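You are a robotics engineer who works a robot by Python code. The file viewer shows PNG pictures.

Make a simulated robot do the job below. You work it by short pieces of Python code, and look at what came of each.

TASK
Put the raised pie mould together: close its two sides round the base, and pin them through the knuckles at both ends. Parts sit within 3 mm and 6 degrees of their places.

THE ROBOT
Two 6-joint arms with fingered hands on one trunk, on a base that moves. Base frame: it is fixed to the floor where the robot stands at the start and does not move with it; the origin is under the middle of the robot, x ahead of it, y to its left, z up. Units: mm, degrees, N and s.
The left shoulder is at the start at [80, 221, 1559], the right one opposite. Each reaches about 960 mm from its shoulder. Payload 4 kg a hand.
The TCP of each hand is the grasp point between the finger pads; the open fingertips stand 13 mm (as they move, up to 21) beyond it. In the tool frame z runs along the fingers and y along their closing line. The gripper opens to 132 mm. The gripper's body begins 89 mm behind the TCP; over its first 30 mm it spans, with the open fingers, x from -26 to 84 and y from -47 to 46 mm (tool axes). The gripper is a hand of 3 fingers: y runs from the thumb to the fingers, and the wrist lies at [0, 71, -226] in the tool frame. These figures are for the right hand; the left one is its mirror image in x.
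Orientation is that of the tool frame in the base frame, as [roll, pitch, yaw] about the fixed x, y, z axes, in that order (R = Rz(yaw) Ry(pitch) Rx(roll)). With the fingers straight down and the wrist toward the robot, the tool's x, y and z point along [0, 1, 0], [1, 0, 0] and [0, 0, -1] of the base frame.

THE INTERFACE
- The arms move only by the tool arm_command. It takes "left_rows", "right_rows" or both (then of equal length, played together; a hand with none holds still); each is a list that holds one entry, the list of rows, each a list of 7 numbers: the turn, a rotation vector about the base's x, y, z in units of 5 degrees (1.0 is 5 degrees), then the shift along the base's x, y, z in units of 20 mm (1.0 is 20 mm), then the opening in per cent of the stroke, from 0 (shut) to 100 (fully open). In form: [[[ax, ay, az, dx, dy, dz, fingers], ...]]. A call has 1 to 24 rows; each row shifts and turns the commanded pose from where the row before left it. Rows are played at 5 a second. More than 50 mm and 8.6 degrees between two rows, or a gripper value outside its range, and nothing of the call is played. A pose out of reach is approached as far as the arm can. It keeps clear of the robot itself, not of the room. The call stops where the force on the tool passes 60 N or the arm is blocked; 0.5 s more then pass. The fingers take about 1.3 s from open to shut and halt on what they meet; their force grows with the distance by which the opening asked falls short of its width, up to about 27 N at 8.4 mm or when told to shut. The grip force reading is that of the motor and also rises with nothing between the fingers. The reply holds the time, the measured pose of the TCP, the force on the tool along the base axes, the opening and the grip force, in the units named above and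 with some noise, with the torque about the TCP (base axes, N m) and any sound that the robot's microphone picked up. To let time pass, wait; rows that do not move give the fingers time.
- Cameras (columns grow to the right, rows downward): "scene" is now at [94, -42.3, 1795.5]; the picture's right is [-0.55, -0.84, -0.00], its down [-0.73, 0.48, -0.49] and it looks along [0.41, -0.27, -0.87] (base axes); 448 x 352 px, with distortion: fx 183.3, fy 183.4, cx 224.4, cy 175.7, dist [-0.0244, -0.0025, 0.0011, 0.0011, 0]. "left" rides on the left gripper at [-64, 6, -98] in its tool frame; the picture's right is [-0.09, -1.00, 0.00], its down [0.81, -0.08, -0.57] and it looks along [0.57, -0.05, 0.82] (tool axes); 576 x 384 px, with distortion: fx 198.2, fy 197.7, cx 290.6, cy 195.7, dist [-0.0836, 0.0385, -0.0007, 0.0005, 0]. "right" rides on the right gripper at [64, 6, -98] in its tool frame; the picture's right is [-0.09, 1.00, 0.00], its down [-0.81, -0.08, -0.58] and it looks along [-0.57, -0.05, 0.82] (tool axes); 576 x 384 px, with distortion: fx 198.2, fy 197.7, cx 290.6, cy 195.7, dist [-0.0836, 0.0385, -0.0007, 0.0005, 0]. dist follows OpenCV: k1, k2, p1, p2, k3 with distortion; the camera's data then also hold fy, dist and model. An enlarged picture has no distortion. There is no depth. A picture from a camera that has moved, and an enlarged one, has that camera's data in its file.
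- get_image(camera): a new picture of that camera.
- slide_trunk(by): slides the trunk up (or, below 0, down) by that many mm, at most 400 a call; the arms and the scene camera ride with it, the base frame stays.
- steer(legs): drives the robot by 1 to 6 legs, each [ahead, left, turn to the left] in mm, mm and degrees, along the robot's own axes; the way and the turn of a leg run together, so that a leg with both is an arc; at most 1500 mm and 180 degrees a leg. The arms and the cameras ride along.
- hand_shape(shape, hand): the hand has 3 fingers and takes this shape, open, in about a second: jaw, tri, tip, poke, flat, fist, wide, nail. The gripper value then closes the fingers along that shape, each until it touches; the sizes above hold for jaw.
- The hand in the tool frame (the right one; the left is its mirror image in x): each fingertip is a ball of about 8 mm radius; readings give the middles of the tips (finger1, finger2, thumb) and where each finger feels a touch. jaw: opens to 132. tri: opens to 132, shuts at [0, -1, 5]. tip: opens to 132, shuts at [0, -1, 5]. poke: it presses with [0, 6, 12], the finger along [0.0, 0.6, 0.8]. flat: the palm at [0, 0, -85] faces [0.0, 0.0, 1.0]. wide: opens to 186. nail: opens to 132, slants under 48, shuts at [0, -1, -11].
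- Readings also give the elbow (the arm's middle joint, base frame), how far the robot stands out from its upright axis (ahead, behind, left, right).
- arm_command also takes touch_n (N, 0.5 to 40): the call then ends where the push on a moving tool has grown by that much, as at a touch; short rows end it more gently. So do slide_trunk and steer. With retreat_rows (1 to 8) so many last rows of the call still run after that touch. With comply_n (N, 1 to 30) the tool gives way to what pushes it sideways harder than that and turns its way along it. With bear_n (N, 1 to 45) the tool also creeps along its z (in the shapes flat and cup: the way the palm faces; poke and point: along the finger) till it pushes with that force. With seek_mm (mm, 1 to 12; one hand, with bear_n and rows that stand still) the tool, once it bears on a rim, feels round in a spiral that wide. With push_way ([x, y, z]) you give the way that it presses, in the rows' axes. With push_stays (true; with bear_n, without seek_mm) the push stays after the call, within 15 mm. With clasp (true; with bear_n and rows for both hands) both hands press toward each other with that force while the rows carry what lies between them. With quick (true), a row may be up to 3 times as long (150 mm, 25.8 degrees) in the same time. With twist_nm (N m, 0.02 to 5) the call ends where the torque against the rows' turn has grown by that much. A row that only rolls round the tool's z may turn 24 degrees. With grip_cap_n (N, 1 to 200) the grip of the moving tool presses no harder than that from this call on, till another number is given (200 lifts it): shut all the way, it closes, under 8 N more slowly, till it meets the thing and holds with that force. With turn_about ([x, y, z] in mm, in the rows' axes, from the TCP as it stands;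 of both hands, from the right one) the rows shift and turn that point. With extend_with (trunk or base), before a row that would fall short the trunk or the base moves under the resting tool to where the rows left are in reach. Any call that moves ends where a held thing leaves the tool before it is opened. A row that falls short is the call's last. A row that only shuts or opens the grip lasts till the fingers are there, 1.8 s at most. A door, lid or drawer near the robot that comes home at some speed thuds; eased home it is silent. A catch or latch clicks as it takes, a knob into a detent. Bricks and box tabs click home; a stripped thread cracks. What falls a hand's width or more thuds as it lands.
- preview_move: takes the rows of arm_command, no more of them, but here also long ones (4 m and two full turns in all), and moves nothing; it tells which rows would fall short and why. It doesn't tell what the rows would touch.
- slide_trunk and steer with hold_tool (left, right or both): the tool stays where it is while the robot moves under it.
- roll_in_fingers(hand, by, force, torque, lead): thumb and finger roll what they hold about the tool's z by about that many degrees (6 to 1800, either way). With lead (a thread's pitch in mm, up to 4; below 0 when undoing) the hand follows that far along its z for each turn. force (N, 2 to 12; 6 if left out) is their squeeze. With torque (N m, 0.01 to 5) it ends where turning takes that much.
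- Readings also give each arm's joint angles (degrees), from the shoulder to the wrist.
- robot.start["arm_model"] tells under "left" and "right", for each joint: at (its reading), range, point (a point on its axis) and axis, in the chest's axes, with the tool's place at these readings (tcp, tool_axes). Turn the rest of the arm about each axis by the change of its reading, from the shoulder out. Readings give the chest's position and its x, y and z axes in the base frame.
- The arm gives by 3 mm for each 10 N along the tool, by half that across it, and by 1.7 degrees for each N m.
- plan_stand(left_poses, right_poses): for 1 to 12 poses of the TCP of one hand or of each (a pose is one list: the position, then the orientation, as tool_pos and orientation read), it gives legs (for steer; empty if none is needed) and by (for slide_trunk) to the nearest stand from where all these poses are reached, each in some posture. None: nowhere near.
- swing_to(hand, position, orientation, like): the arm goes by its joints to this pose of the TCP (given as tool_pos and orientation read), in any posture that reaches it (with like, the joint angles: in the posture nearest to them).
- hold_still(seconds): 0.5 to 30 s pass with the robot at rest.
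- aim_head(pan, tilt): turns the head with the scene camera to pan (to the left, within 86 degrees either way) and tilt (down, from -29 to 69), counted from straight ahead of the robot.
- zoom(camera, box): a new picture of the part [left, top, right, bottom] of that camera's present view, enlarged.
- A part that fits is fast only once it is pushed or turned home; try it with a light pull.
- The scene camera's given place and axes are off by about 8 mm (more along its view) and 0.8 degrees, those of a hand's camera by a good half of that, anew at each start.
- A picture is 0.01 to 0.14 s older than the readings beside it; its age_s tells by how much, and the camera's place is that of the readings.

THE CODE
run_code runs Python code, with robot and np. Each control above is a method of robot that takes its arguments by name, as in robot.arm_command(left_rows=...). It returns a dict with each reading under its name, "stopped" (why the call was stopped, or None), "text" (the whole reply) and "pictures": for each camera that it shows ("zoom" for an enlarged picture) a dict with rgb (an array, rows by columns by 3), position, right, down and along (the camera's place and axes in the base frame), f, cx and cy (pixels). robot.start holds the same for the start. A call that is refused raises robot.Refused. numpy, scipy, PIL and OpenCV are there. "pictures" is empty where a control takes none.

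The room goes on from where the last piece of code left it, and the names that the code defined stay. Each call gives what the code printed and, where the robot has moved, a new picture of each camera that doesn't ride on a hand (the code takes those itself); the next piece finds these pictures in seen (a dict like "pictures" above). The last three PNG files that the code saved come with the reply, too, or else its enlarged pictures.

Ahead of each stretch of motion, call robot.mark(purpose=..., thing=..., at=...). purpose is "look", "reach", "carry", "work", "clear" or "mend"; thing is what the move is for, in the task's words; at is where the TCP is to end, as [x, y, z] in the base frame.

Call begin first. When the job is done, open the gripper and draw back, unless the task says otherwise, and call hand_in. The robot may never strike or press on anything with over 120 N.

Request:
begin()

```text
The code runs in /workdir/runs/start0.
t: 0.0
left_tool_pos: [562.8, -77.9, 1002.1]
left_orientation: [-179.8, -0.1, 90.0]
left_ft_force: [0.5, -0.6, -0.7]
left_moment: [-0.01, 0.0, -0.03]
left_finger_gap: 132.0
left_finger_force: 0.1
left_shape: jaw
left_fingertips: [[-12.5, 73.7, 4.8], [12.3, 74.6, 4.7], [-1.2, -75.5, 3.7]]
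left_joint angles: [-28.3, 45.6, 0.0, 35.0, 19.7, -115.6, 31.2]
left_elbow: [338.6, 82.0, 1321.3]
right_tool_pos: [215.5, -624.9, 939.2]
right_orientation: [-179.9, -0.1, 90.0]
right_ft_force: [0.0, 0.7, 0.1]
right_moment: [-0.01, -0.02, -0.02]
right_finger_gap: 132.0
right_finger_force: 0.1
right_shape: jaw
right_fingertips: [[12.4, 73.6, 5.5], [-12.5, 73.7, 5.2], [-0.4, -74.6, 4.1]]
right_joint angles: [63.2, 10.8, 0.0, 80.8, -37.1, -108.0, -69.8]
right_elbow: [129.1, -316.4, 1197.5]
trunk travel left (down, up): [-811.0, 29.0]
robot x, y, heading: [-1.3, -0.7, 0.2]
stands out: [700.0, 290.0, 315.0, 675.0]
chest position: [2.6, -2.2, 1558.7]
chest axes: [[1.0, 0.0, -0.0023], [0.0, 1.0, 0.0018], [0.0023, -0.0018, 1.0]]
head pan, tilt: [-33.2, 60.4]
at 0 s; pictures: scene
```

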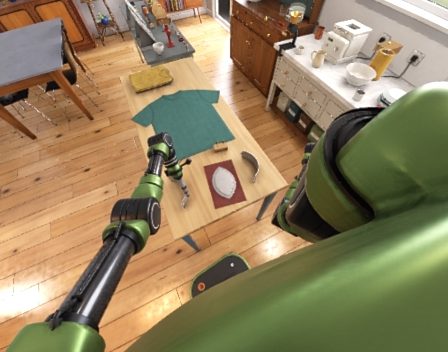

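```python
from PIL import Image
import cv2, json
print(robot.start.keys())
print({k:(v if k!='rgb' else v.shape) for k,v in robot.start['pictures']['scene'].items()})
def save(p,name,scale=1):
    im=Image.fromarray(p['rgb'].astype(np.uint8))
    if scale!=1: im=im.resize((int(im.width*scale),int(im.height*scale)),Image.LANCZOS)
    im.save(name)
z=robot.zoom(camera='scene',box=[160,125,280,220])
print({k:(v if k!='rgb' else v.shape) for k,v in z['pictures']['zoom'].items()})
save(z['pictures']['zoom'],'z0.png')
l=robot.get_image(camera='left'); r=robot.get_image(camera='right')
save(l['pictures']['left'],'l0.png',2); save(r['pictures']['right'],'r0.png',2)
print(robot.start['arm_model'])
```

```text
dict_keys(['stopped', 'text', 't', 'left_tool_pos', 'left_orientation', 'left_ft_force', 'left_moment', 'left_finger_gap', 'left_finger_force', 'left_shape', 'left_fingertips', 'left_joint angles', 'left_elbow', 'right_tool_pos', 'right_orientation', 'right_ft_force', 'right_moment', 'right_finger_gap', 'right_finger_force', 'right_shape', 'right_fingertips', 'right_joint angles', 'right_elbow', 'trunk travel left (down, up)', 'robot x, y, heading', 'stands out', 'chest position', 'chest axes', 'head pan, tilt', 'pictures', 'arm_model'])
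{'position': array([  94. ,  -42.3, 1795.5]), 'right': array([-5.474e-01, -8.369e-01, -2.000e-04]), 'down': array([-0.7285,  0.4766, -0.4921]), 'along': array([ 0.4119, -0.2692, -0.8705]), 'f': 183.3, 'cx': 224.4, 'cy': 175.7, 'fy': 183.4, 'dist': array([-0.0244, -0.0025,  0.0011,  0.0011,  0.    ]), 'model': 'radial', 'age_s': 0.031, 'rgb': (352, 448, 3)}
{'position': array([  94. ,  -42.3, 1795.5]), 'right': array([-5.474e-01, -8.369e-01, -2.000e-04]), 'down': array([-0.7285,  0.4766, -0.4921]), 'along': array([ 0.4119, -0.2692, -0.8705]), 'f': 676.0, 'cx': 240.5, 'cy': 188.1, 'age_s': 0.031, 'rgb': (352, 448, 3)}
{'left': {'at': [-28.29, 45.57, 0.0, 35.02, 19.75, -115.62, 31.24], 'range': [[-107.0, 107.0], [-66.0, 124.0], [0.0, 0.0], [2.0, 147.0], [-164.0, 164.0], [-115.0, 115.0], [-172.0, 172.0]], 'point': [[76.1, 223.8, 103.5], [76.4, 223.6, -0.1], [147.3, 185.4, -78.6], [336.1, 83.7, -234.6], [425.8, 35.3, -289.7], [627.9, -73.5, -327.1], [583.1, -73.6, -380.8]], 'axis': [[-0.0023, 0.0018, 1.0], [-0.474, -0.8805, 0.0005], [0.0, 0.0, 0.0], [-0.474, -0.8805, 0.0005], [-0.8691, 0.4679, 0.1607], [-0.3982, -0.8544, 0.3339], [0.6404, 0.0017, 0.768]], 'slides': [False, False, False, False, False, False, False], 'tcp': [557.9, -74.0, -552.9], 'tool_axes': [[-0.0001, 1.0, -0.0021], [1.0, 0.0001, 0.0031], [0.0031, -0.0021, -1.0]]}, 'right': {'at': [63.2, 10.76, 0.0, 80.77, -37.06, -108.02, -69.76], 'range': [[-107.0, 107.0], [-66.0, 124.0], [0.0, 0.0], [2.0, 147.0], [-164.0, 164.0], [-115.0, 115.0], [-172.0, 172.0]], 'point': [[76.1, -217.9, 104.3], [76.4, -218.1, 0.7], [86.1, -237.0, -109.8], [125.6, -314.5, -360.3], [175.5, -413.1, -395.0], [280.3, -620.6, -388.2], [235.5, -620.8, -442.0]], 'axis': [[0.0023, -0.0018, -1.0], [-0.8926, -0.4509, -0.0013], [0.0, 0.0, 0.0], [-0.8926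, -0.4509, -0.0013], [0.4507, -0.8922, 0.0294], [-0.721, -0.3443, 0.6013], [-0.6399, -0.0019, -0.7684]], 'slides': [False, False, False, False, False, False, False], 'tcp': [210.4, -621.2, -614.1], 'tool_axes': [[0.0, 1.0, -0.0025], [1.0, 0.0, 0.0037], [0.0037, -0.0025, -1.0]]}}
at 0 s; pictures: z0.png, l0.png, r0.png
```

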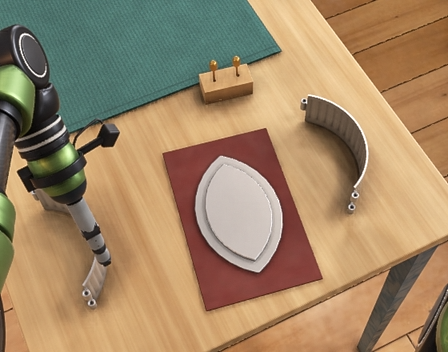

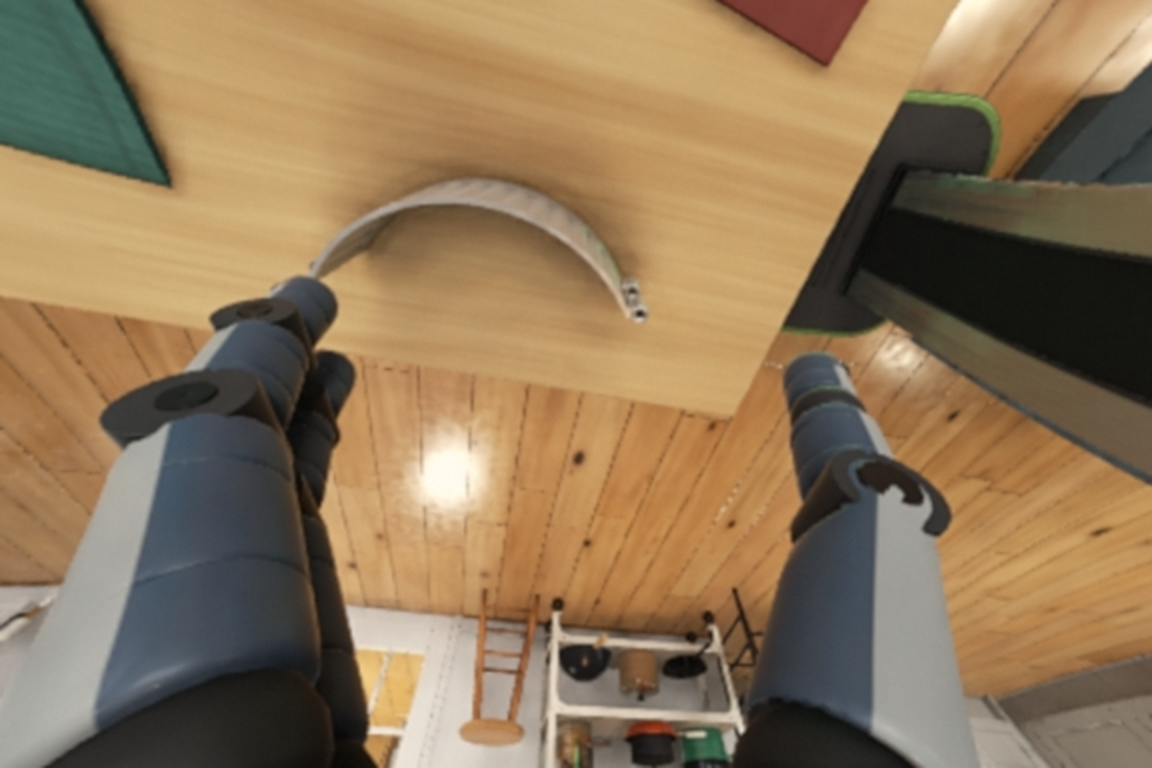

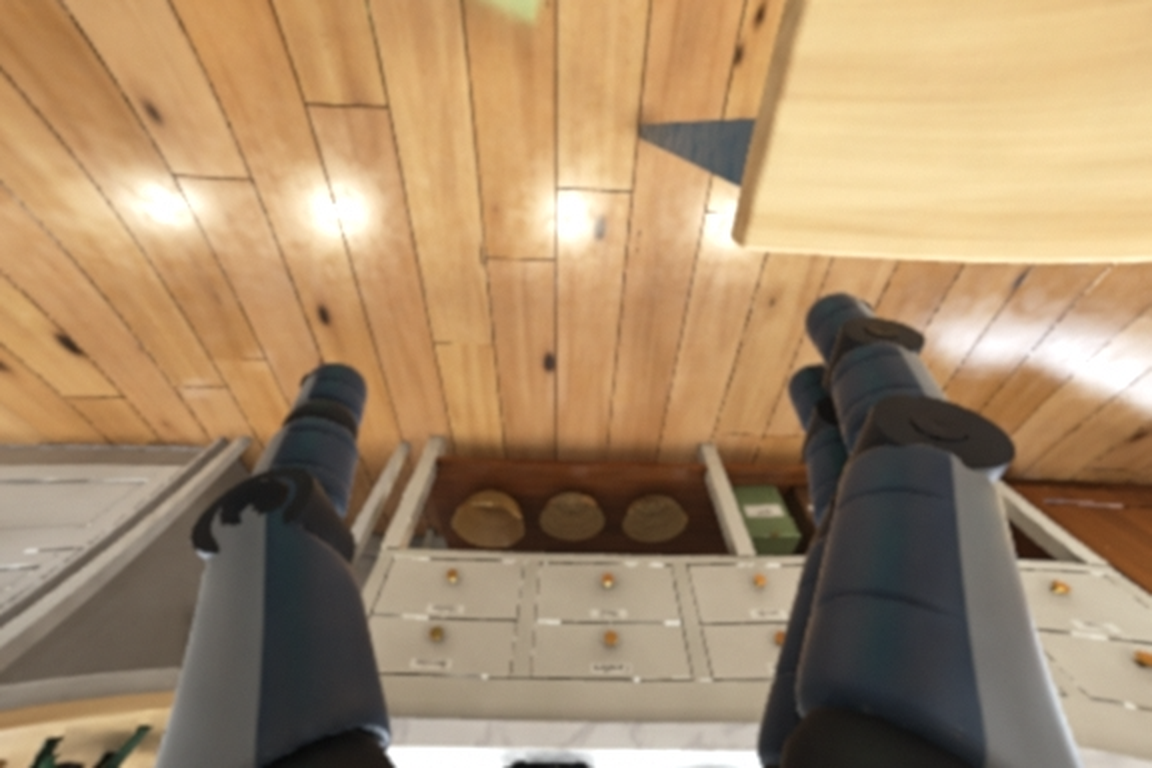

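```python
P={}
def zoom(cam,box,name,scale=2):
    z=robot.zoom(camera=cam,box=box)['pictures']['zoom']
    P[name]=z
    save(z,name+'.png',scale)
    return z
P['l0']=l['pictures']['left'];P['r0']=r['pictures']['right']
zoom('scene',[225,140,285,187],'zR',2.5)
zoom('scene',[190,155,260,210],'zB',2.5)
zoom('scene',[155,165,215,212],'zL',2.5)
for k in ['zR','zB','zL']: print({a:b for a,b in P[k].items() if a!='rgb'})
```

```text
{'position': array([  94. ,  -42.3, 1795.5]), 'right': array([-5.474e-01, -8.369e-01, -2.000e-04]), 'down': array([-0.7285,  0.4766, -0.4921]), 'along': array([ 0.4119, -0.2692, -0.8705]), 'f': 1365.4, 'cx': -4.8, 'cy': 267.4, 'age_s': 0.031}
{'position': array([  94. ,  -42.3, 1795.5]), 'right': array([-5.474e-01, -8.369e-01, -2.000e-04]), 'down': array([-0.7285,  0.4766, -0.4921]), 'along': array([ 0.4119, -0.2692, -0.8705]), 'f': 1170.4, 'cx': 220.1, 'cy': 132.6, 'age_s': 0.031}
{'position': array([  94. ,  -42.3, 1795.5]), 'right': array([-5.474e-01, -8.369e-01, -2.000e-04]), 'down': array([-0.7285,  0.4766, -0.4921]), 'along': array([ 0.4119, -0.2692, -0.8705]), 'f': 1359.3, 'cx': 517.6, 'cy': 80.8, 'age_s': 0.031}
at 0 s; pictures: zR.png, zB.png, zL.png
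```

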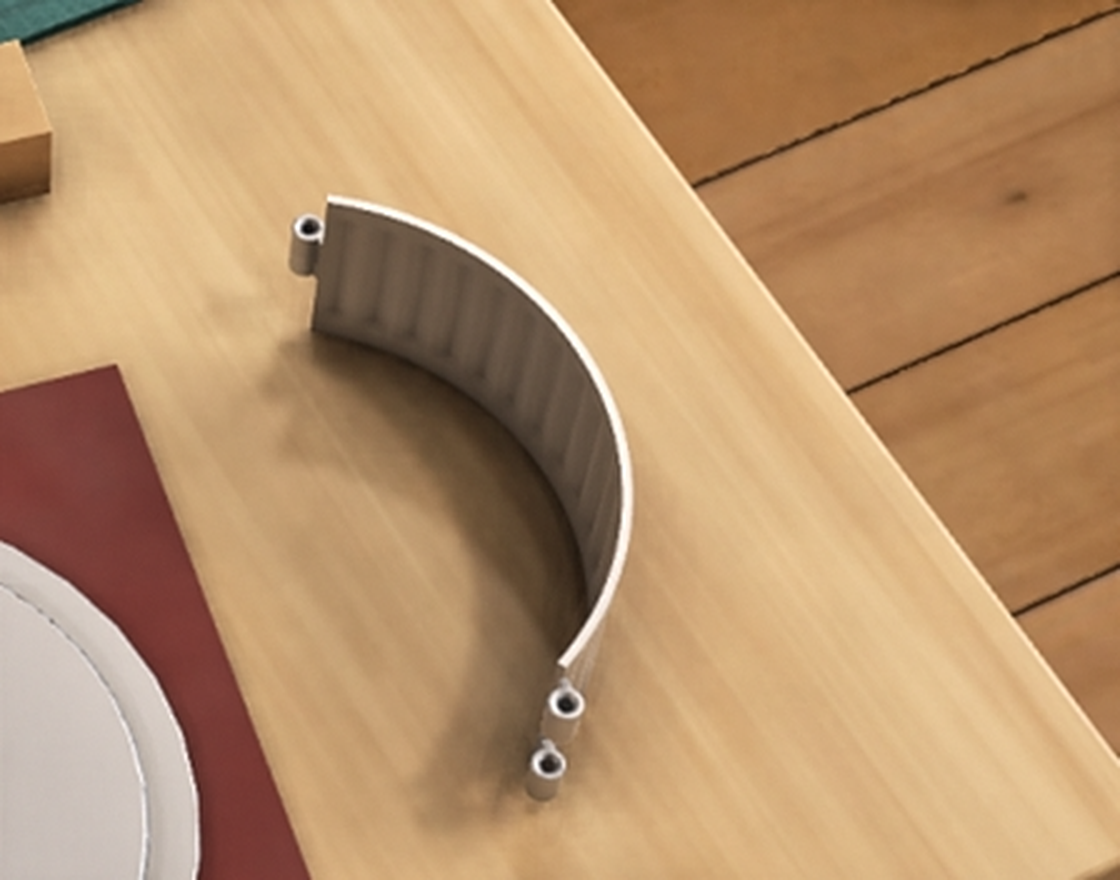

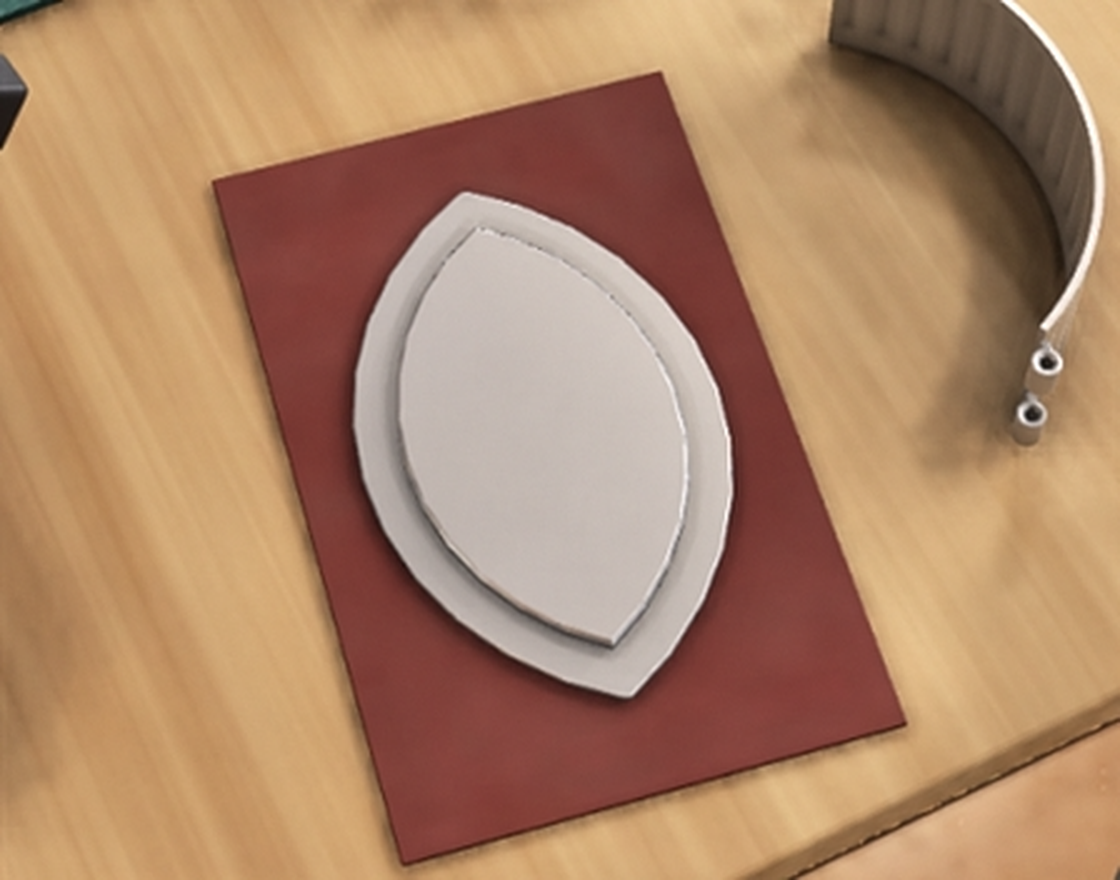

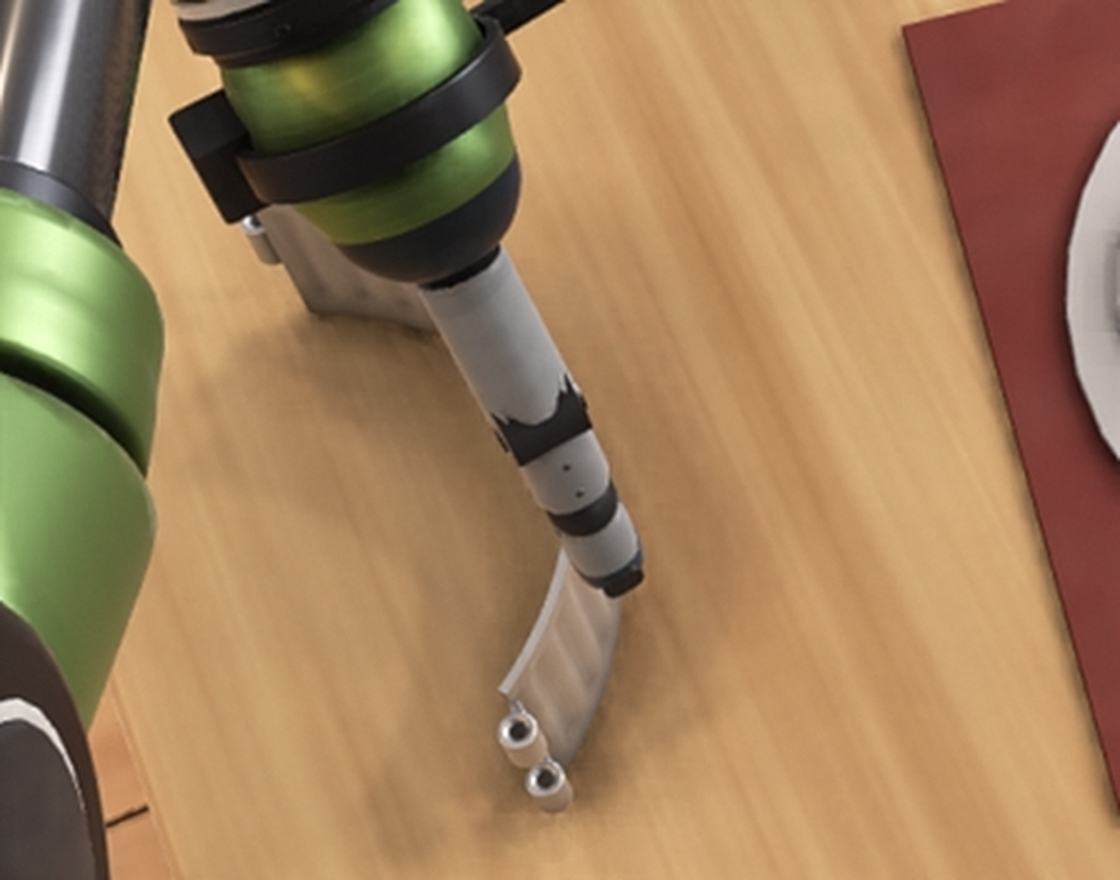

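```python
zoom('scene',[202,131,240,161],'zP',2.5)
zoom('left',[140,60,340,193],'zl1',2)
zoom('left',[270,110,366,174],'zl2',2)
for k in ['zP','zl1','zl2']: print({a:b for a,b in P[k].items() if a!='rgb'}, P[k]['rgb'].shape)
```

```text
{'position': array([  94. ,  -42.3, 1795.5]), 'right': array([-5.474e-01, -8.369e-01, -2.000e-04]), 'down': array([-0.7285,  0.4766, -0.4921]), 'along': array([ 0.4119, -0.2692, -0.8705]), 'f': 2145.7, 'cx': 264.1, 'cy': 524.2, 'age_s': 0.031} (352, 448, 3)
{'position': array([ 569.6, -142.3, 1098.9]), 'right': array([-0.9957, -0.093 ,  0.0016]), 'down': array([-0.075 ,  0.8133,  0.577 ]), 'along': array([-0.055 ,  0.5743, -0.8168]), 'f': 545.4, 'cx': 434.8, 'cy': 391.5, 'age_s': 0.041} (384, 576, 3)
{'position': array([ 569.6, -142.3, 1098.9]), 'right': array([-0.9957, -0.093 ,  0.0016]), 'down': array([-0.075 ,  0.8133,  0.577 ]), 'along': array([-0.055 ,  0.5743, -0.8168]), 'f': 1150.7, 'cx': 124.6, 'cy': 510.1, 'age_s': 0.041} (384, 576, 3)
at 0 s; pictures: zP.png, zl1.png, zl2.png
```

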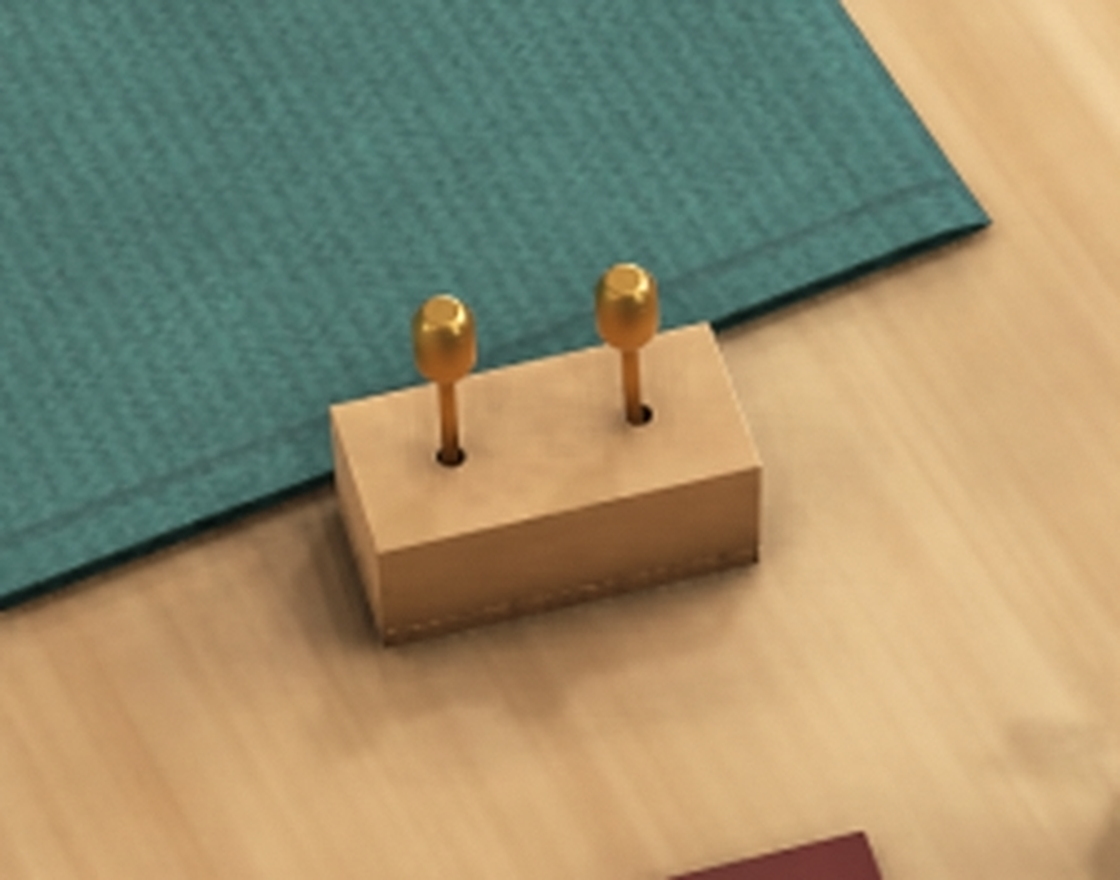

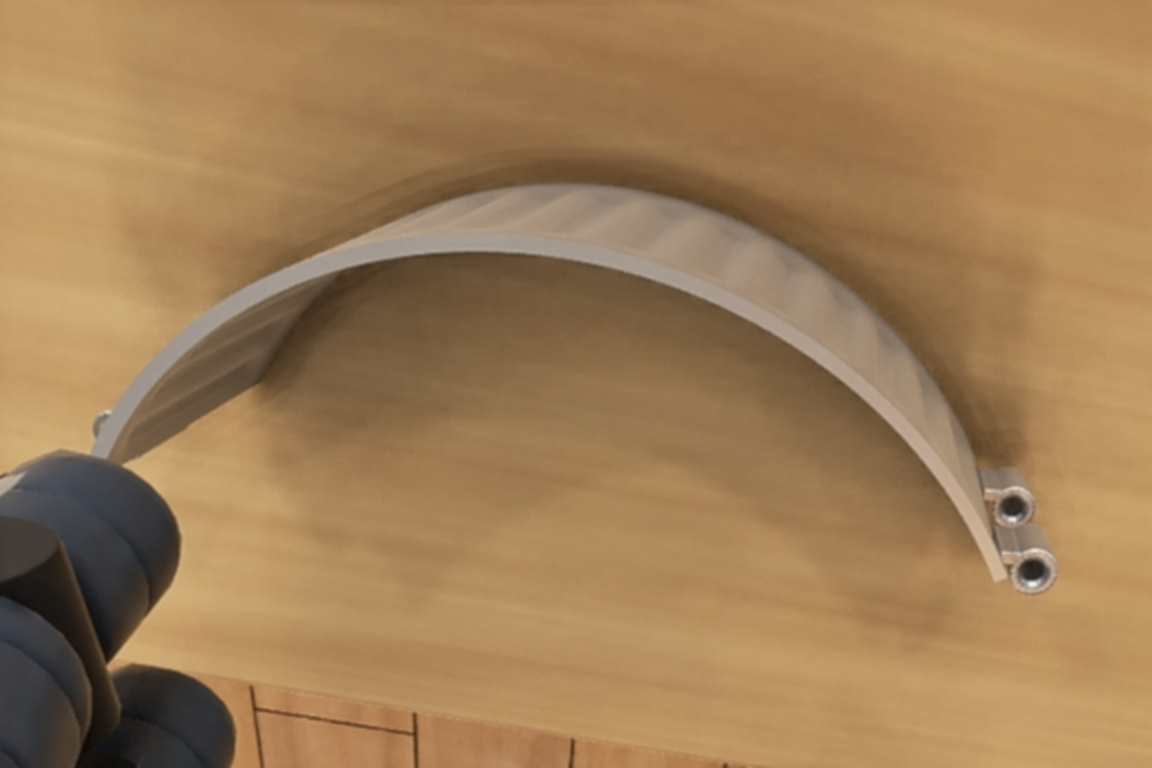

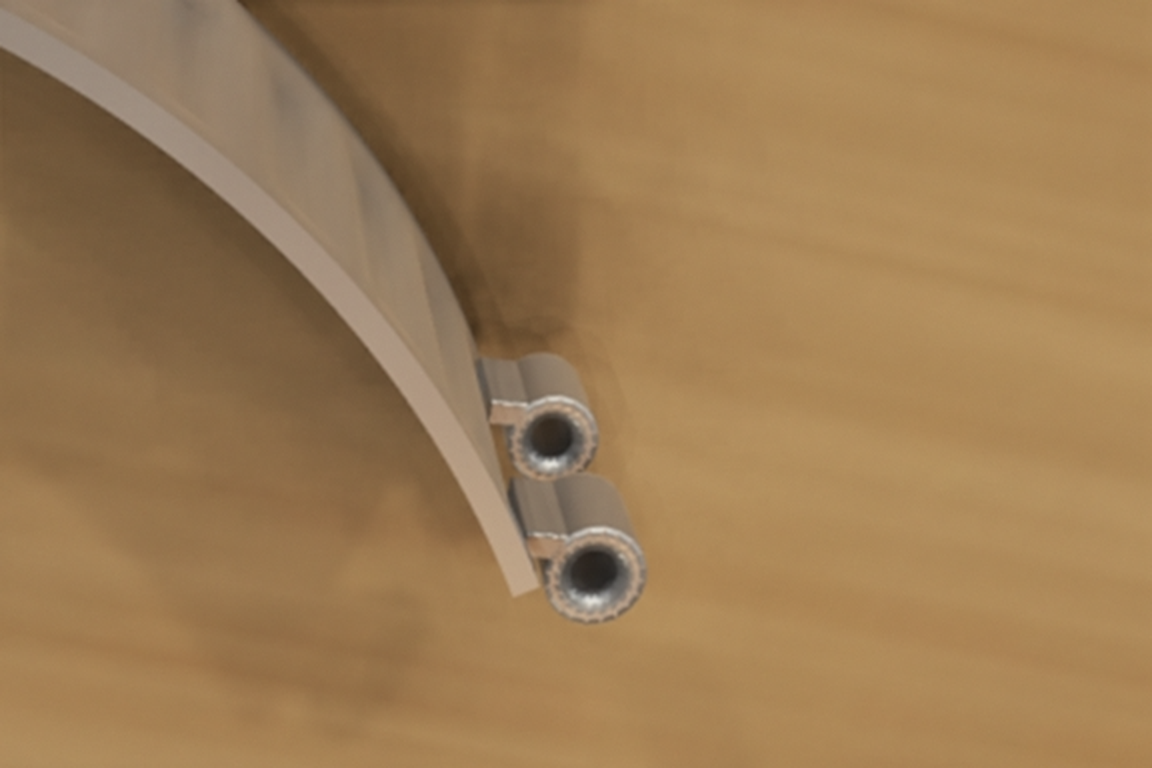

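```python
from scipy.spatial.transform import Rotation as Rot
from scipy.optimize import least_squares
np.set_printoptions(precision=2,suppress=True,linewidth=160)
def ray(p,u,v,s=1):
    # u,v in picture scaled by s
    u=(u+0.5)/s-0.5; v=(v+0.5)/s-0.5
    fy=p.get('fy',p['f'])
    if 'dist' in p and p['dist'] is not None:
        K=np.array([[p['f'],0,p['cx']],[0,fy,p['cy']],[0,0,1]])
        x,y=cv2.undistortPointsIter(np.array([[[u,v]]],float),K,np.array(p['dist'],float),None,None,(3,100,1e-9))[0,0]
    else:
        x=(u-p['cx'])/p['f']; y=(v-p['cy'])/fy
    d=x*np.array(p['right'])+y*np.array(p['down'])+np.array(p['along'])
    return np.array(p['position'],float), d/np.linalg.norm(d)
def onz(p,u,v,z,s=1):
    o,d=ray(p,u,v,s); return o+d*(z-o[2])/d[2]
def proj(p,X,s=1):
    X=np.atleast_2d(X)-np.array(p['position'])
    M=np.array([p['right'],p['down'],p['along']]).T
    c=np.linalg.solve(M,X.T).T
    x=c[:,0]/c[:,2]; y=c[:,1]/c[:,2]
    if 'dist' in p and p['dist'] is not None:
        k1,k2,p1,p2,k3=p['dist']; r2=x*x+y*y; g=1+k1*r2+k2*r2**2+k3*r2**3
        x,y=x*g+2*p1*x*y+p2*(r2+2*x*x), y*g+p1*(r2+2*y*y)+2*p2*x*y
    u=p['f']*x+p['cx']; v=p.get('fy',p['f'])*y+p['cy']
    return np.c_[(u+0.5)*s-0.5,(v+0.5)*s-0.5]
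def tri(*rays):
    A=np.zeros((3,3));b=np.zeros(3)
    for o,d in rays:
        M=np.eye(3)-np.outer(d,d);A+=M;b+=M@o
    X=np.linalg.solve(A,b)
    return X,[float(np.linalg.norm(np.cross(X-o,d))) for o,d in rays]
print('upper kn',tri(ray(P['zL'],518,730,2.5),ray(P['zl2'],595,575,2)))
print('lower kn',tri(ray(P['zL'],547,778,2.5),ray(P['zl2'],553,437,2)))
print('wall end',tri(ray(P['zL'],504,690,2.5),ray(P['zl2'],526,592,2)))
print('mat corner',tri(ray(P['zB'],403,864,2.5),ray(P['l0'],829,66,2)))
print('far bottom',tri(ray(P['zL'],310,311,2.5),ray(P['zl1'],258,383,2)))
s0=robot.start['pictures']['scene']; P['s0']=s0
zoom('scene',[150,140,310,260],'zT',2.5)
zoom('scene',[255,150,305,190],'zT2',2.5)
```

```text
upper kn (array([517.59, -42.06, 857.07]), [5.170260499940328, 5.170260499940241])
lower kn (array([517.75, -42.33, 815.06]), [5.38567905117778, 5.385679051177812])
wall end (array([526.56, -44.06, 867.36]), [5.437386156803201, 5.4373861568030994])
mat corner (array([ 417.04, -188.27,  785.87]), [1.528667579942604, 1.52866757994262])
far bottom (array([710.8 , -53.32, 810.13]), [7.192358173693704, 7.192358173694043])
at 0 s; pictures: zT.png, zT2.png
```

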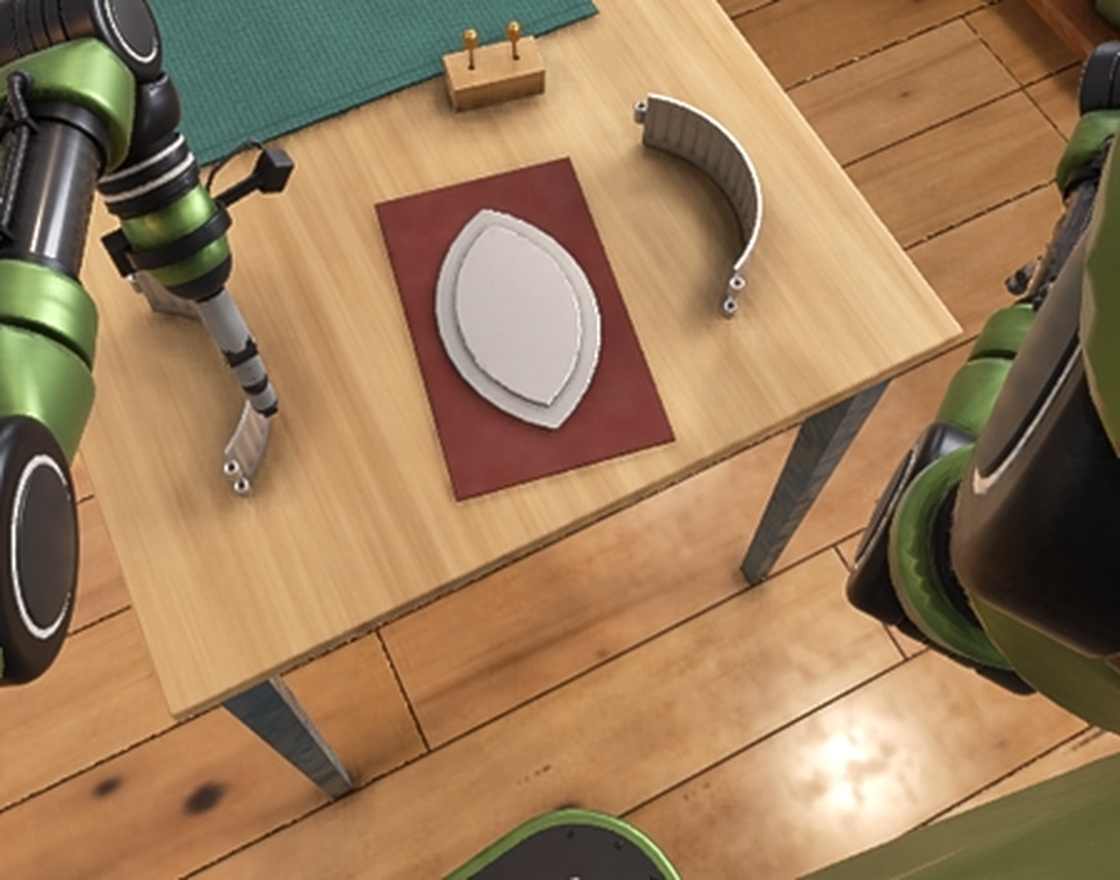

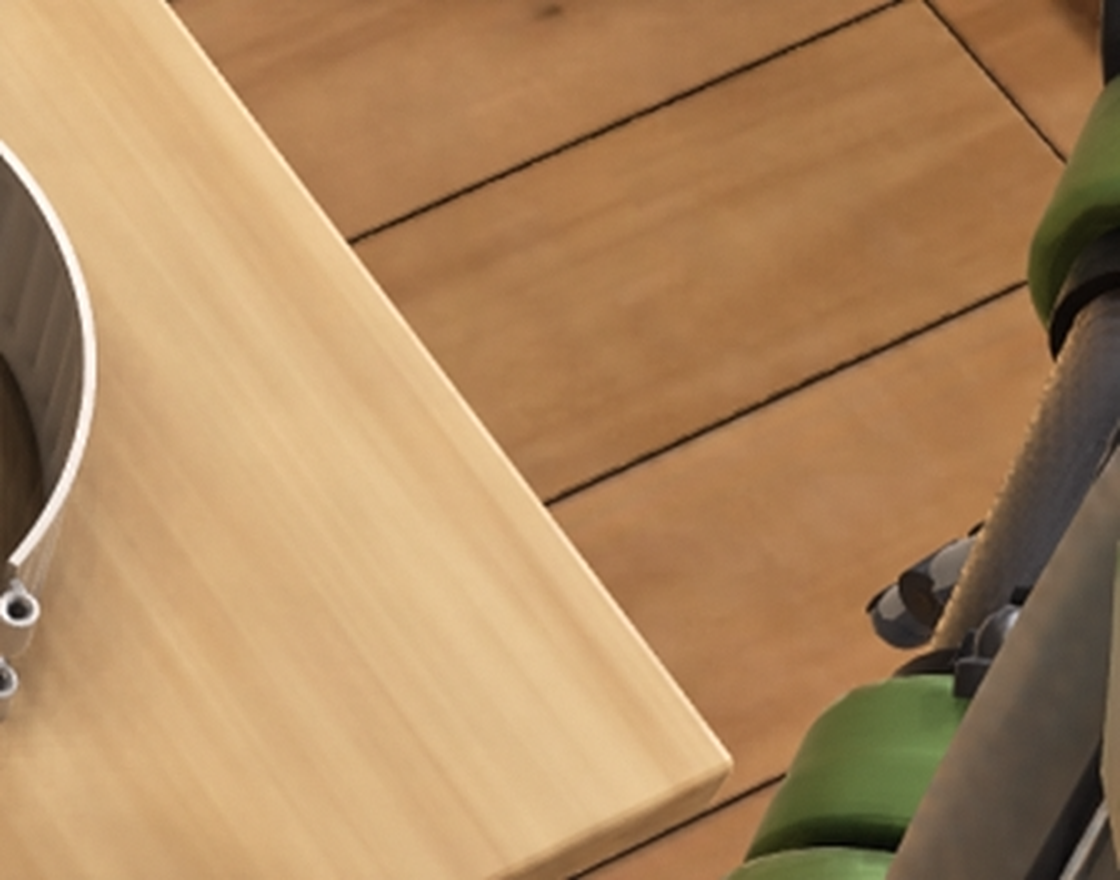

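```python
print('tbl corner R',tri(ray(P['zT2'],732,762,2.5),ray(P['r0'],745,246,2)))
print('tbl corner L',tri(ray(P['zT'],175,714,2.5),ray(P['l0'],733,417,2)))
zt=795
for n,(u,v) in dict(m1=(213,181),m2=(661,71),m3=(906,723),m4=(403,863)).items(): print(n,onz(P['zB'],u,v,zt+2,2.5))
for n,(u,v) in dict(far=(466,192),near=(629,696),L=(358,460),R=(727,430)).items(): print('flange',n,onz(P['zB'],u,v,zt+6,2.5))
for n,(u,v) in dict(far=(481,227),near=(613,641),L=(403,450),R=(684,420)).items(): print('boss',n,onz(P['zB'],u,v,zt+12,2.5))
print('R far bottom',onz(P['zR'],313,329,zt,2.5))
for h in (60,65,70,75): print(h,'R far top',onz(P['zR'],330,199,zt+h,2.5),'near top',onz(P['zR'],563,664,zt+h,2.5),'mid',onz(P['zR'],590,365,zt+h,2.5))
for h in (20,40,60):print(h,onz(P['zR'],309,226,zt+h,2.5),onz(P['zR'],566,704,zt+h,2.5),onz(P['zR'],548,764,zt+h,2.5))
print('block',onz(P['zP'],386,645,zt,2.5),onz(P['zP'],758,561,zt,2.5))
for h in (30,35,40,45):print(h,onz(P['zP'],381,553,zt+h,2.5),onz(P['zP'],761,466,zt+h,2.5),onz(P['zP'],451,457,zt+h,2.5),onz(P['zP'],639,414,zt+h,2.5))
for h in (80,90,100):print(h,onz(P['zP'],443,308,zt+h,2.5),onz(P['zP'],626,277,zt+h,2.5))
```

```text
tbl corner R (array([ 296.56, -621.67,  830.79]), [1.218917919912708, 1.2189179199126607])
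tbl corner L (array([393.07,  83.29, 793.74]), [5.93882632611548, 5.9388263261154])
m1 [ 699.91 -275.27  797.  ]
m2 [ 645.29 -456.91  797.  ]
m3 [ 358.7  -369.81  797.  ]
m4 [ 413.86 -188.39  797.  ]
flange far [ 637.36 -356.69  801.  ]
flange near [ 421.43 -290.22  801.  ]
flange L [ 558.04 -257.7   801.  ]
flange R [ 491.64 -382.73  801.  ]
boss far [ 617. -351.  807.]
boss near [ 440.6  -295.89  807.  ]
boss L [ 549.53 -272.9   807.  ]
boss R [ 501.75 -369.41  807.  ]
R far bottom [ 620.78 -524.85  795.  ]
60 R far top [ 630.06 -532.65  855.  ] near top [ 441.03 -486.42  855.  ] mid [ 526.79 -564.6   855.  ]
65 R far top [ 627.21 -530.05  860.  ] near top [ 439.18 -484.06  860.  ] mid [ 524.49 -561.83  860.  ]
70 R far top [ 624.36 -527.44  865.  ] near top [ 437.34 -481.7   865.  ] mid [ 522.19 -559.05  865.  ]
75 R far top [ 621.51 -524.83  870.  ] near top [ 435.49 -479.34  870.  ] mid [ 519.89 -556.27  870.  ]
20 [ 647.25 -540.2   815.  ] [ 443.31 -496.83  815.  ] [ 428.89 -478.2   815.  ]
40 [ 635.97 -530.05  835.  ] [ 436.18 -487.56  835.  ] [ 422.06 -469.31  835.  ]
60 [ 624.68 -519.89  855.  ] [ 429.05 -478.29  855.  ] [ 415.23 -460.42  855.  ]
block [ 749.71 -395.21  795.  ] [ 722.86 -480.34  795.  ]
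30 [ 752.51 -397.19  825.  ] [ 726.12 -482.78  825.  ] [ 767.05 -424.97  825.  ] [ 753.98 -467.7   825.  ]
35 [ 749.11 -395.36  830.  ] [ 722.87 -480.51  830.  ] [ 763.58 -423.    830.  ] [ 750.58 -465.51  830.  ]
40 [ 745.72 -393.54  835.  ] [ 719.61 -478.24  835.  ] [ 760.11 -421.02  835.  ] [ 747.18 -463.32  835.  ]
45 [ 742.33 -391.71  840.  ] [ 716.35 -475.97  840.  ] [ 756.64 -419.05  840.  ] [ 743.78 -461.12  840.  ]
80 [ 768.47 -425.8   875.  ] [ 753.77 -464.36  875.  ]
90 [ 761.15 -421.64  885.  ] [ 746.61 -459.77  885.  ]
100 [ 753.82 -417.47  895.  ] [ 739.44 -455.19  895.  ]
at 0 s; pictures: none, as the robot has not moved
```

```python
AM=robot.start['arm_model']
def fk(h,q):
    m=AM[h]; R=np.eye(3); t=np.zeros(3); pts=[]
    for i in range(7):
        a=np.array(m['axis'][i]); p=np.array(m['point'][i])
        pts.append(R@p+t)
        if np.linalg.norm(a)<0.5: continue
        Ri=Rot.from_rotvec(a/np.linalg.norm(a)*np.radians(q[i]-m['at'][i])).as_matrix()
        t=R@(p-Ri@p)+t; R=R@Ri
    return R@np.array(m['tcp'])+t, R@np.array(m['tool_axes']).T, pts
def Rdown(ydeg):
    y=np.array([np.cos(np.radians(ydeg)),np.sin(np.radians(ydeg)),0]); z=np.array([0,0,-1.])
    return np.c_[np.cross(y,z),y,z]
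def ik(h,pos,R,q0,stand):
    x,y,hd,cz=stand
    Rc=Rot.from_euler('z',hd,degrees=True).as_matrix()
    p=Rc.T@(np.array(pos)-[x,y,cz]); Rt=Rc.T@R
    idx=[0,1,3,4,5,6]
    def f(v):
        q=np.zeros(7);q[idx]=v
        a,b,_=fk(h,q)
        return np.r_[a-p,200*Rot.from_matrix(b@Rt.T).as_rotvec()]
    s=least_squares(f,np.array(q0)[idx]); q=np.zeros(7);q[idx]=s.x
    el=Rc@fk(h,q)[2][3]+[x,y,cz]
    return q,np.linalg.norm(s.fun),el
for n,(u,v,z) in dict(sideboard=(268,108,0),sb2=(275,92,0),legL=(194,250,0),legR=(258,221,0),basefront=(232,252,250),basefl=(191,283,250),basefr=(250,268,250)).items(): print(n,onz(s0,u,v,z))
for stand in [(35,-172,-17,1559),(35,-172,-17,1380)]:
    print(stand)
    q=AM['left']['at']
    for pos,yd in [((600,-130,1000),-17),((615,-105,960),-60),((620,-105,855),-93),((620,-105,900),-130),((600,-130,900),-170),((590,-160,900),-210),((570,-200,900),-250),((546,-268,860),-287)]:
        q,e,el=ik('left',pos,Rdown(yd),q,stand); print('L',pos,yd,q.round(0),round(e,1),el.round(0))
    q=AM['right']['at']
    for pos,yd in [((55,-831,940),-17),((300,-700,940),-60),((517,-556,855),-104),((512,-378,860),-107),((741,-457,890),-107),((741,-457,890),-150),((741,-457,890),-197),((626,-353,890),-197),((432,-293,890),-197),((432,-293,890),-107)]:
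        q,e,el=ik('right',pos,Rdown(yd),q,stand); print('R',pos,yd,q.round(0),round(e,1),el.round(0))
```

```text
sideboard [ 1533.86 -1728.71     0.  ]
sb2 [ 1752.88 -2052.47     0.  ]
legL [441.07  65.35   0.  ]
legR [ 331.71 -594.05    0.  ]
basefront [ 216.5  -193.14  250.  ]
basefl [204.61 178.88 250.  ]
basefr [  48.11 -243.09  250.  ]
(35, -172, -17, 1559)
L (600, -130, 1000) -17 [  -2.   22.    0.   74.    2. -136.    3.] 0.0 [ 342.  -39. 1227.]
L (615, -105, 960) -60 [  -4.   21.    0.   69.  -28. -120.  -46.] 0.0 [ 331.  -42. 1222.]
L (620, -105, 855) -93 [ -7.  21.   0.  51. -37. -89. -63.] 0.0 [ 330.  -50. 1223.]
L (620, -105, 900) -130 [ -7.  10.   0.  75. -40. -75. -99.] 0.0 [ 267.  -22. 1196.]
L (600, -130, 900) -170 [  -7.    2.    0.   84.  -26.  -55. -136.] 0.0 [ 222.   -3. 1186.]
L (590, -160, 900) -210 [  -5.    1.    0.   85.    7.  -47. -191.] 0.0 [ 214.    2. 1185.]
L (570, -200, 900) -250 [  -5.    4.    0.   82.   33.  -61. -238.] 0.0 [ 233.   -5. 1188.]
L (546, -268, 860) -287 [ -12.   14.    0.   62.   41.  -72. -270.] 0.0 [ 285.  -43. 1204.]
R (55, -831, 940) -17 [  63.   12.    0.   79.  -37. -107.  -69.] 0.0 [  64. -514. 1200.]
R (300, -700, 940) -60 [  34.   13.    0.   78.    8. -130.   12.] 0.0 [ 120. -496. 1202.]
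R (517, -556, 855) -104 [  9.  27.   0.  42.  40. -81.  67.] 0.0 [ 226. -492. 1242.]
R (512, -378, 860) -107 [-12.  14.   0.  62.  42. -72.  90.] 0.0 [ 170. -415. 1205.]
R (741, -457, 890) -107 [ -8.  49.   0.  12.  48. -52.  69.] 72.4 [ 348. -452. 1342.]
R (741, -457, 890) -150 [-10.  48.   0.  12.  50. -28. 104.] 48.1 [ 345. -442. 1336.]
R (741, -457, 890) -197 [-14.  47.   0.  12. 150.  16.  39.] 41.5 [ 346. -420. 1334.]
R (626, -353, 890) -197 [-25.  61.   0. -25.  86.  16. 114.] 0.0 [ 389. -355. 1414.]
R (432, -293, 890) -197 [-39.  69.   0. -65.  42.  37. 177.] 0.0 [ 380. -265. 1459.]
R (432, -293, 890) -107 [-24.  69.   0. -61. -75.  38. 191.] 0.0 [ 405. -361. 1460.]
(35, -172, -17, 1380)
L (600, -130, 1000) -17 [  -2.   29.    0.   94.    4. -163.    5.] 0.0 [ 377.  -51. 1071.]
L (615, -105, 960) -60 [  -4.   25.    0.   93.  -43. -144.  -68.] 0.0 [ 353.  -51. 1056.]
L (620, -105, 855) -93 [  -7.   16.    0.   88.  -41. -114.  -84.] 0.0 [ 305.  -39. 1031.]
L (620, -105, 900) -130 [  -7.   11.    0.  103.  -39.  -99. -118.] 0.0 [ 275.  -26. 1020.]
L (600, -130, 900) -170 [  -7.    4.    0.  111.  -22.  -82. -149.] 0.0 [ 235.   -9. 1009.]
L (590, -160, 900) -210 [  -5.    3.    0.  113.    5.  -77. -187.] 0.0 [ 229.   -4. 1008.]
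L (570, -200, 900) -250 [  -5.    6.    0.  110.   28.  -87. -222.] 0.0 [ 245.  -11. 1011.]
L (546, -268, 860) -287 [ -12.   11.    0.   96.   39.  -96. -250.] 0.0 [ 272.  -36. 1020.]
R (55, -831, 940) -17 [  63.   16.    0.  104.  -48. -129.  -91.] 0.0 [  69. -540. 1030.]
R (300, -700, 940) -60 [  34.   17.    0.  102.   16. -158.   22.] 0.0 [ 135. -515. 1033.]
R (517, -556, 855) -104 [   9.   20.    0.   83.   41. -107.   89.] 0.0 [ 192. -475. 1042.]
R (512, -378, 860) -107 [-12.  11.   0.  96.  39. -96. 110.] 0.0 [ 155. -414. 1021.]
R (741, -457, 890) -107 [ -7.  63.   0.  12.  42. -72.  84.] 10.3 [ 390. -465. 1243.]
R (741, -457, 890) -150 [ -9.  77.   0. -19.  47. -33. 107.] 0.0 [ 414. -455. 1331.]
R (741, -457, 890) -197 [-14.  79.   0. -25. 149.  17.  41.] 0.0 [ 419. -423. 1347.]
R (626, -353, 890) -197 [-25.  91.   0. -60.  69.  17. 131.] 0.0 [ 415. -351. 1428.]
R (432, -293, 890) -197 [-39.  96.   0. -94.  41.  38. 178.] 0.0 [ 385. -263. 1459.]
R (432, -293, 890) -107 [-24.  96.   0. -90. -74.  38. 190.] 0.0 [ 410. -360. 1460.]
at 0 s; pictures: none, as the robot has not moved
```

```python
def show(r):
    print('t',r['t'],'stopped',r['stopped'])
    for h in ('left','right'):
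        print(h,np.array(r[h+'_tool_pos']),np.array(r[h+'_orientation']),'F',np.array(r[h+'_ft_force']),'M',np.array(r[h+'_moment']),'gap',r[h+'_finger_gap'],'gf',r[h+'_finger_force'],'q',r[h+'_joint angles'])
    print(r['robot x, y, heading'],r['chest position'])
robot.mark(purpose='reach',thing='the two sides of the pie mould',at=[580,-400,1002])
r=robot.steer(legs=[[73,-182,-14]]); show(r)
r=robot.aim_head(pan=0,tilt=62); show(r)
print(r['text'])
```

```text
t 2.7 stopped None
left [ 577.8 -396.7 1003.2] [-179.9   -0.1   76.1] F [0.7 0.  0.1] M [-0.02 -0.01 -0.02] gap 132.0 gf 0.0 q [-28.3, 45.8, 0.0, 34.6, 19.7, -115.5, 31.2]
right [ 108.9 -846.2  940.9] [-180.    -0.1   76.1] F [ 0.3 -0.1  0.2] M [ 0.08 -0.02 -0.01] gap 132.0 gf 0.1 q [63.2, 10.8, 0.0, 80.6, -37.1, -108.1, -69.8]
[53.0, -187.1, -14.0] [53.4, -188.4, 1558.6]
t 4.1 stopped None
left [ 577.5 -396.8 1003.1] [-179.9   -0.1   76.1] F [-0.1  1.  -0.2] M [ 0.   -0.03  0.03] gap 132.0 gf 0.1 q [-28.3, 45.6, 0.0, 34.8, 19.7, -115.6, 31.2]
right [ 109.6 -845.3  940.4] [-180.    -0.1   76.1] F [-0.3 -0.3 -0.1] M [0.02 0.01 0.01] gap 132.0 gf 0.1 q [63.2, 10.8, 0.0, 80.7, -37.1, -108.1, -69.8]
[53.1, -187.2, -14.0] [53.1, -192.0, 1558.4]
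t: 4.1
left_tool_pos: [577.5, -396.8, 1003.1]
left_orientation: [-179.9, -0.1, 76.1]
left_ft_force: [-0.1, 1.0, -0.2]
left_moment: [0.0, -0.03, 0.03]
left_finger_gap: 132.0
left_finger_force: 0.1
left_shape: jaw
left_fingertips: [[-12.5, 73.7, 4.8], [12.3, 74.6, 4.7], [-1.2, -75.5, 3.7]]
left_joint angles: [-28.3, 45.6, 0.0, 34.8, 19.7, -115.6, 31.2]
left_elbow: [398.8, -190.2, 1323.7]
right_tool_pos: [109.6, -845.3, 940.4]
right_orientation: [-180.0, -0.1, 76.1]
right_ft_force: [-0.3, -0.3, -0.1]
right_moment: [0.02, 0.01, 0.01]
right_finger_gap: 132.0
right_finger_force: 0.1
right_shape: jaw
right_fingertips: [[12.4, 73.6, 5.5], [-12.5, 73.7, 5.2], [-0.4, -74.6, 4.1]]
right_joint angles: [63.2, 10.8, 0.0, 80.7, -37.1, -108.1, -69.8]
right_elbow: [99.6, -525.8, 1200.1]
trunk travel left (down, up): [-811.0, 29.0]
robot x, y, heading: [53.1, -187.2, -14.0]
stands out: [699.0, 290.0, 315.0, 675.0]
chest position: [53.1, -192.0, 1558.4]
chest axes: [[0.9708, -0.24, -0.0023], [0.24, 0.9708, 0.0017], [0.0018, -0.0022, 1.0]]
head pan, tilt: [0.0, 62.0]
at 4 s; pictures: scene
```

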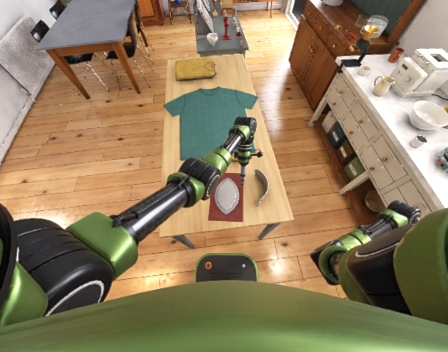

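```python
R1=r
P['s1']=seen['scene']; print({a:b for a,b in seen['scene'].items() if a!='rgb'})
P['l1']=robot.get_image(camera='left')['pictures']['left']; save(P['l1'],'l1.png',2)
zoom('scene',[200,165,275,224],'zB1',2.5)
zoom('scene',[240,160,290,210],'zR1',2.5)
print({a:b for a,b in P['l1'].items() if a!='rgb'})
```

```text
{'position': array([ 150.2, -215.6, 1793.5]), 'right': array([-0.24, -0.97, -0.  ]), 'down': array([-0.86,  0.21, -0.47]), 'along': array([ 0.45, -0.11, -0.88]), 'f': 183.3, 'cx': 224.4, 'cy': 175.7, 'fy': 183.4, 'dist': array([-0.02, -0.  ,  0.  ,  0.  ,  0.  ]), 'model': 'radial', 'age_s': 0.021}
{'position': array([ 568.1, -462.2, 1099.8]), 'right': array([-0.99,  0.15,  0.  ]), 'down': array([0.12, 0.81, 0.58]), 'along': array([ 0.08,  0.57, -0.82]), 'f': 198.2, 'cx': 290.6, 'cy': 195.7, 'fy': 197.7, 'dist': array([-0.08,  0.04, -0.  ,  0.  ,  0.  ]), 'model': 'radial', 'age_s': 0.032}
at 4 s; pictures: l1.png, zB1.png, zR1.png
```

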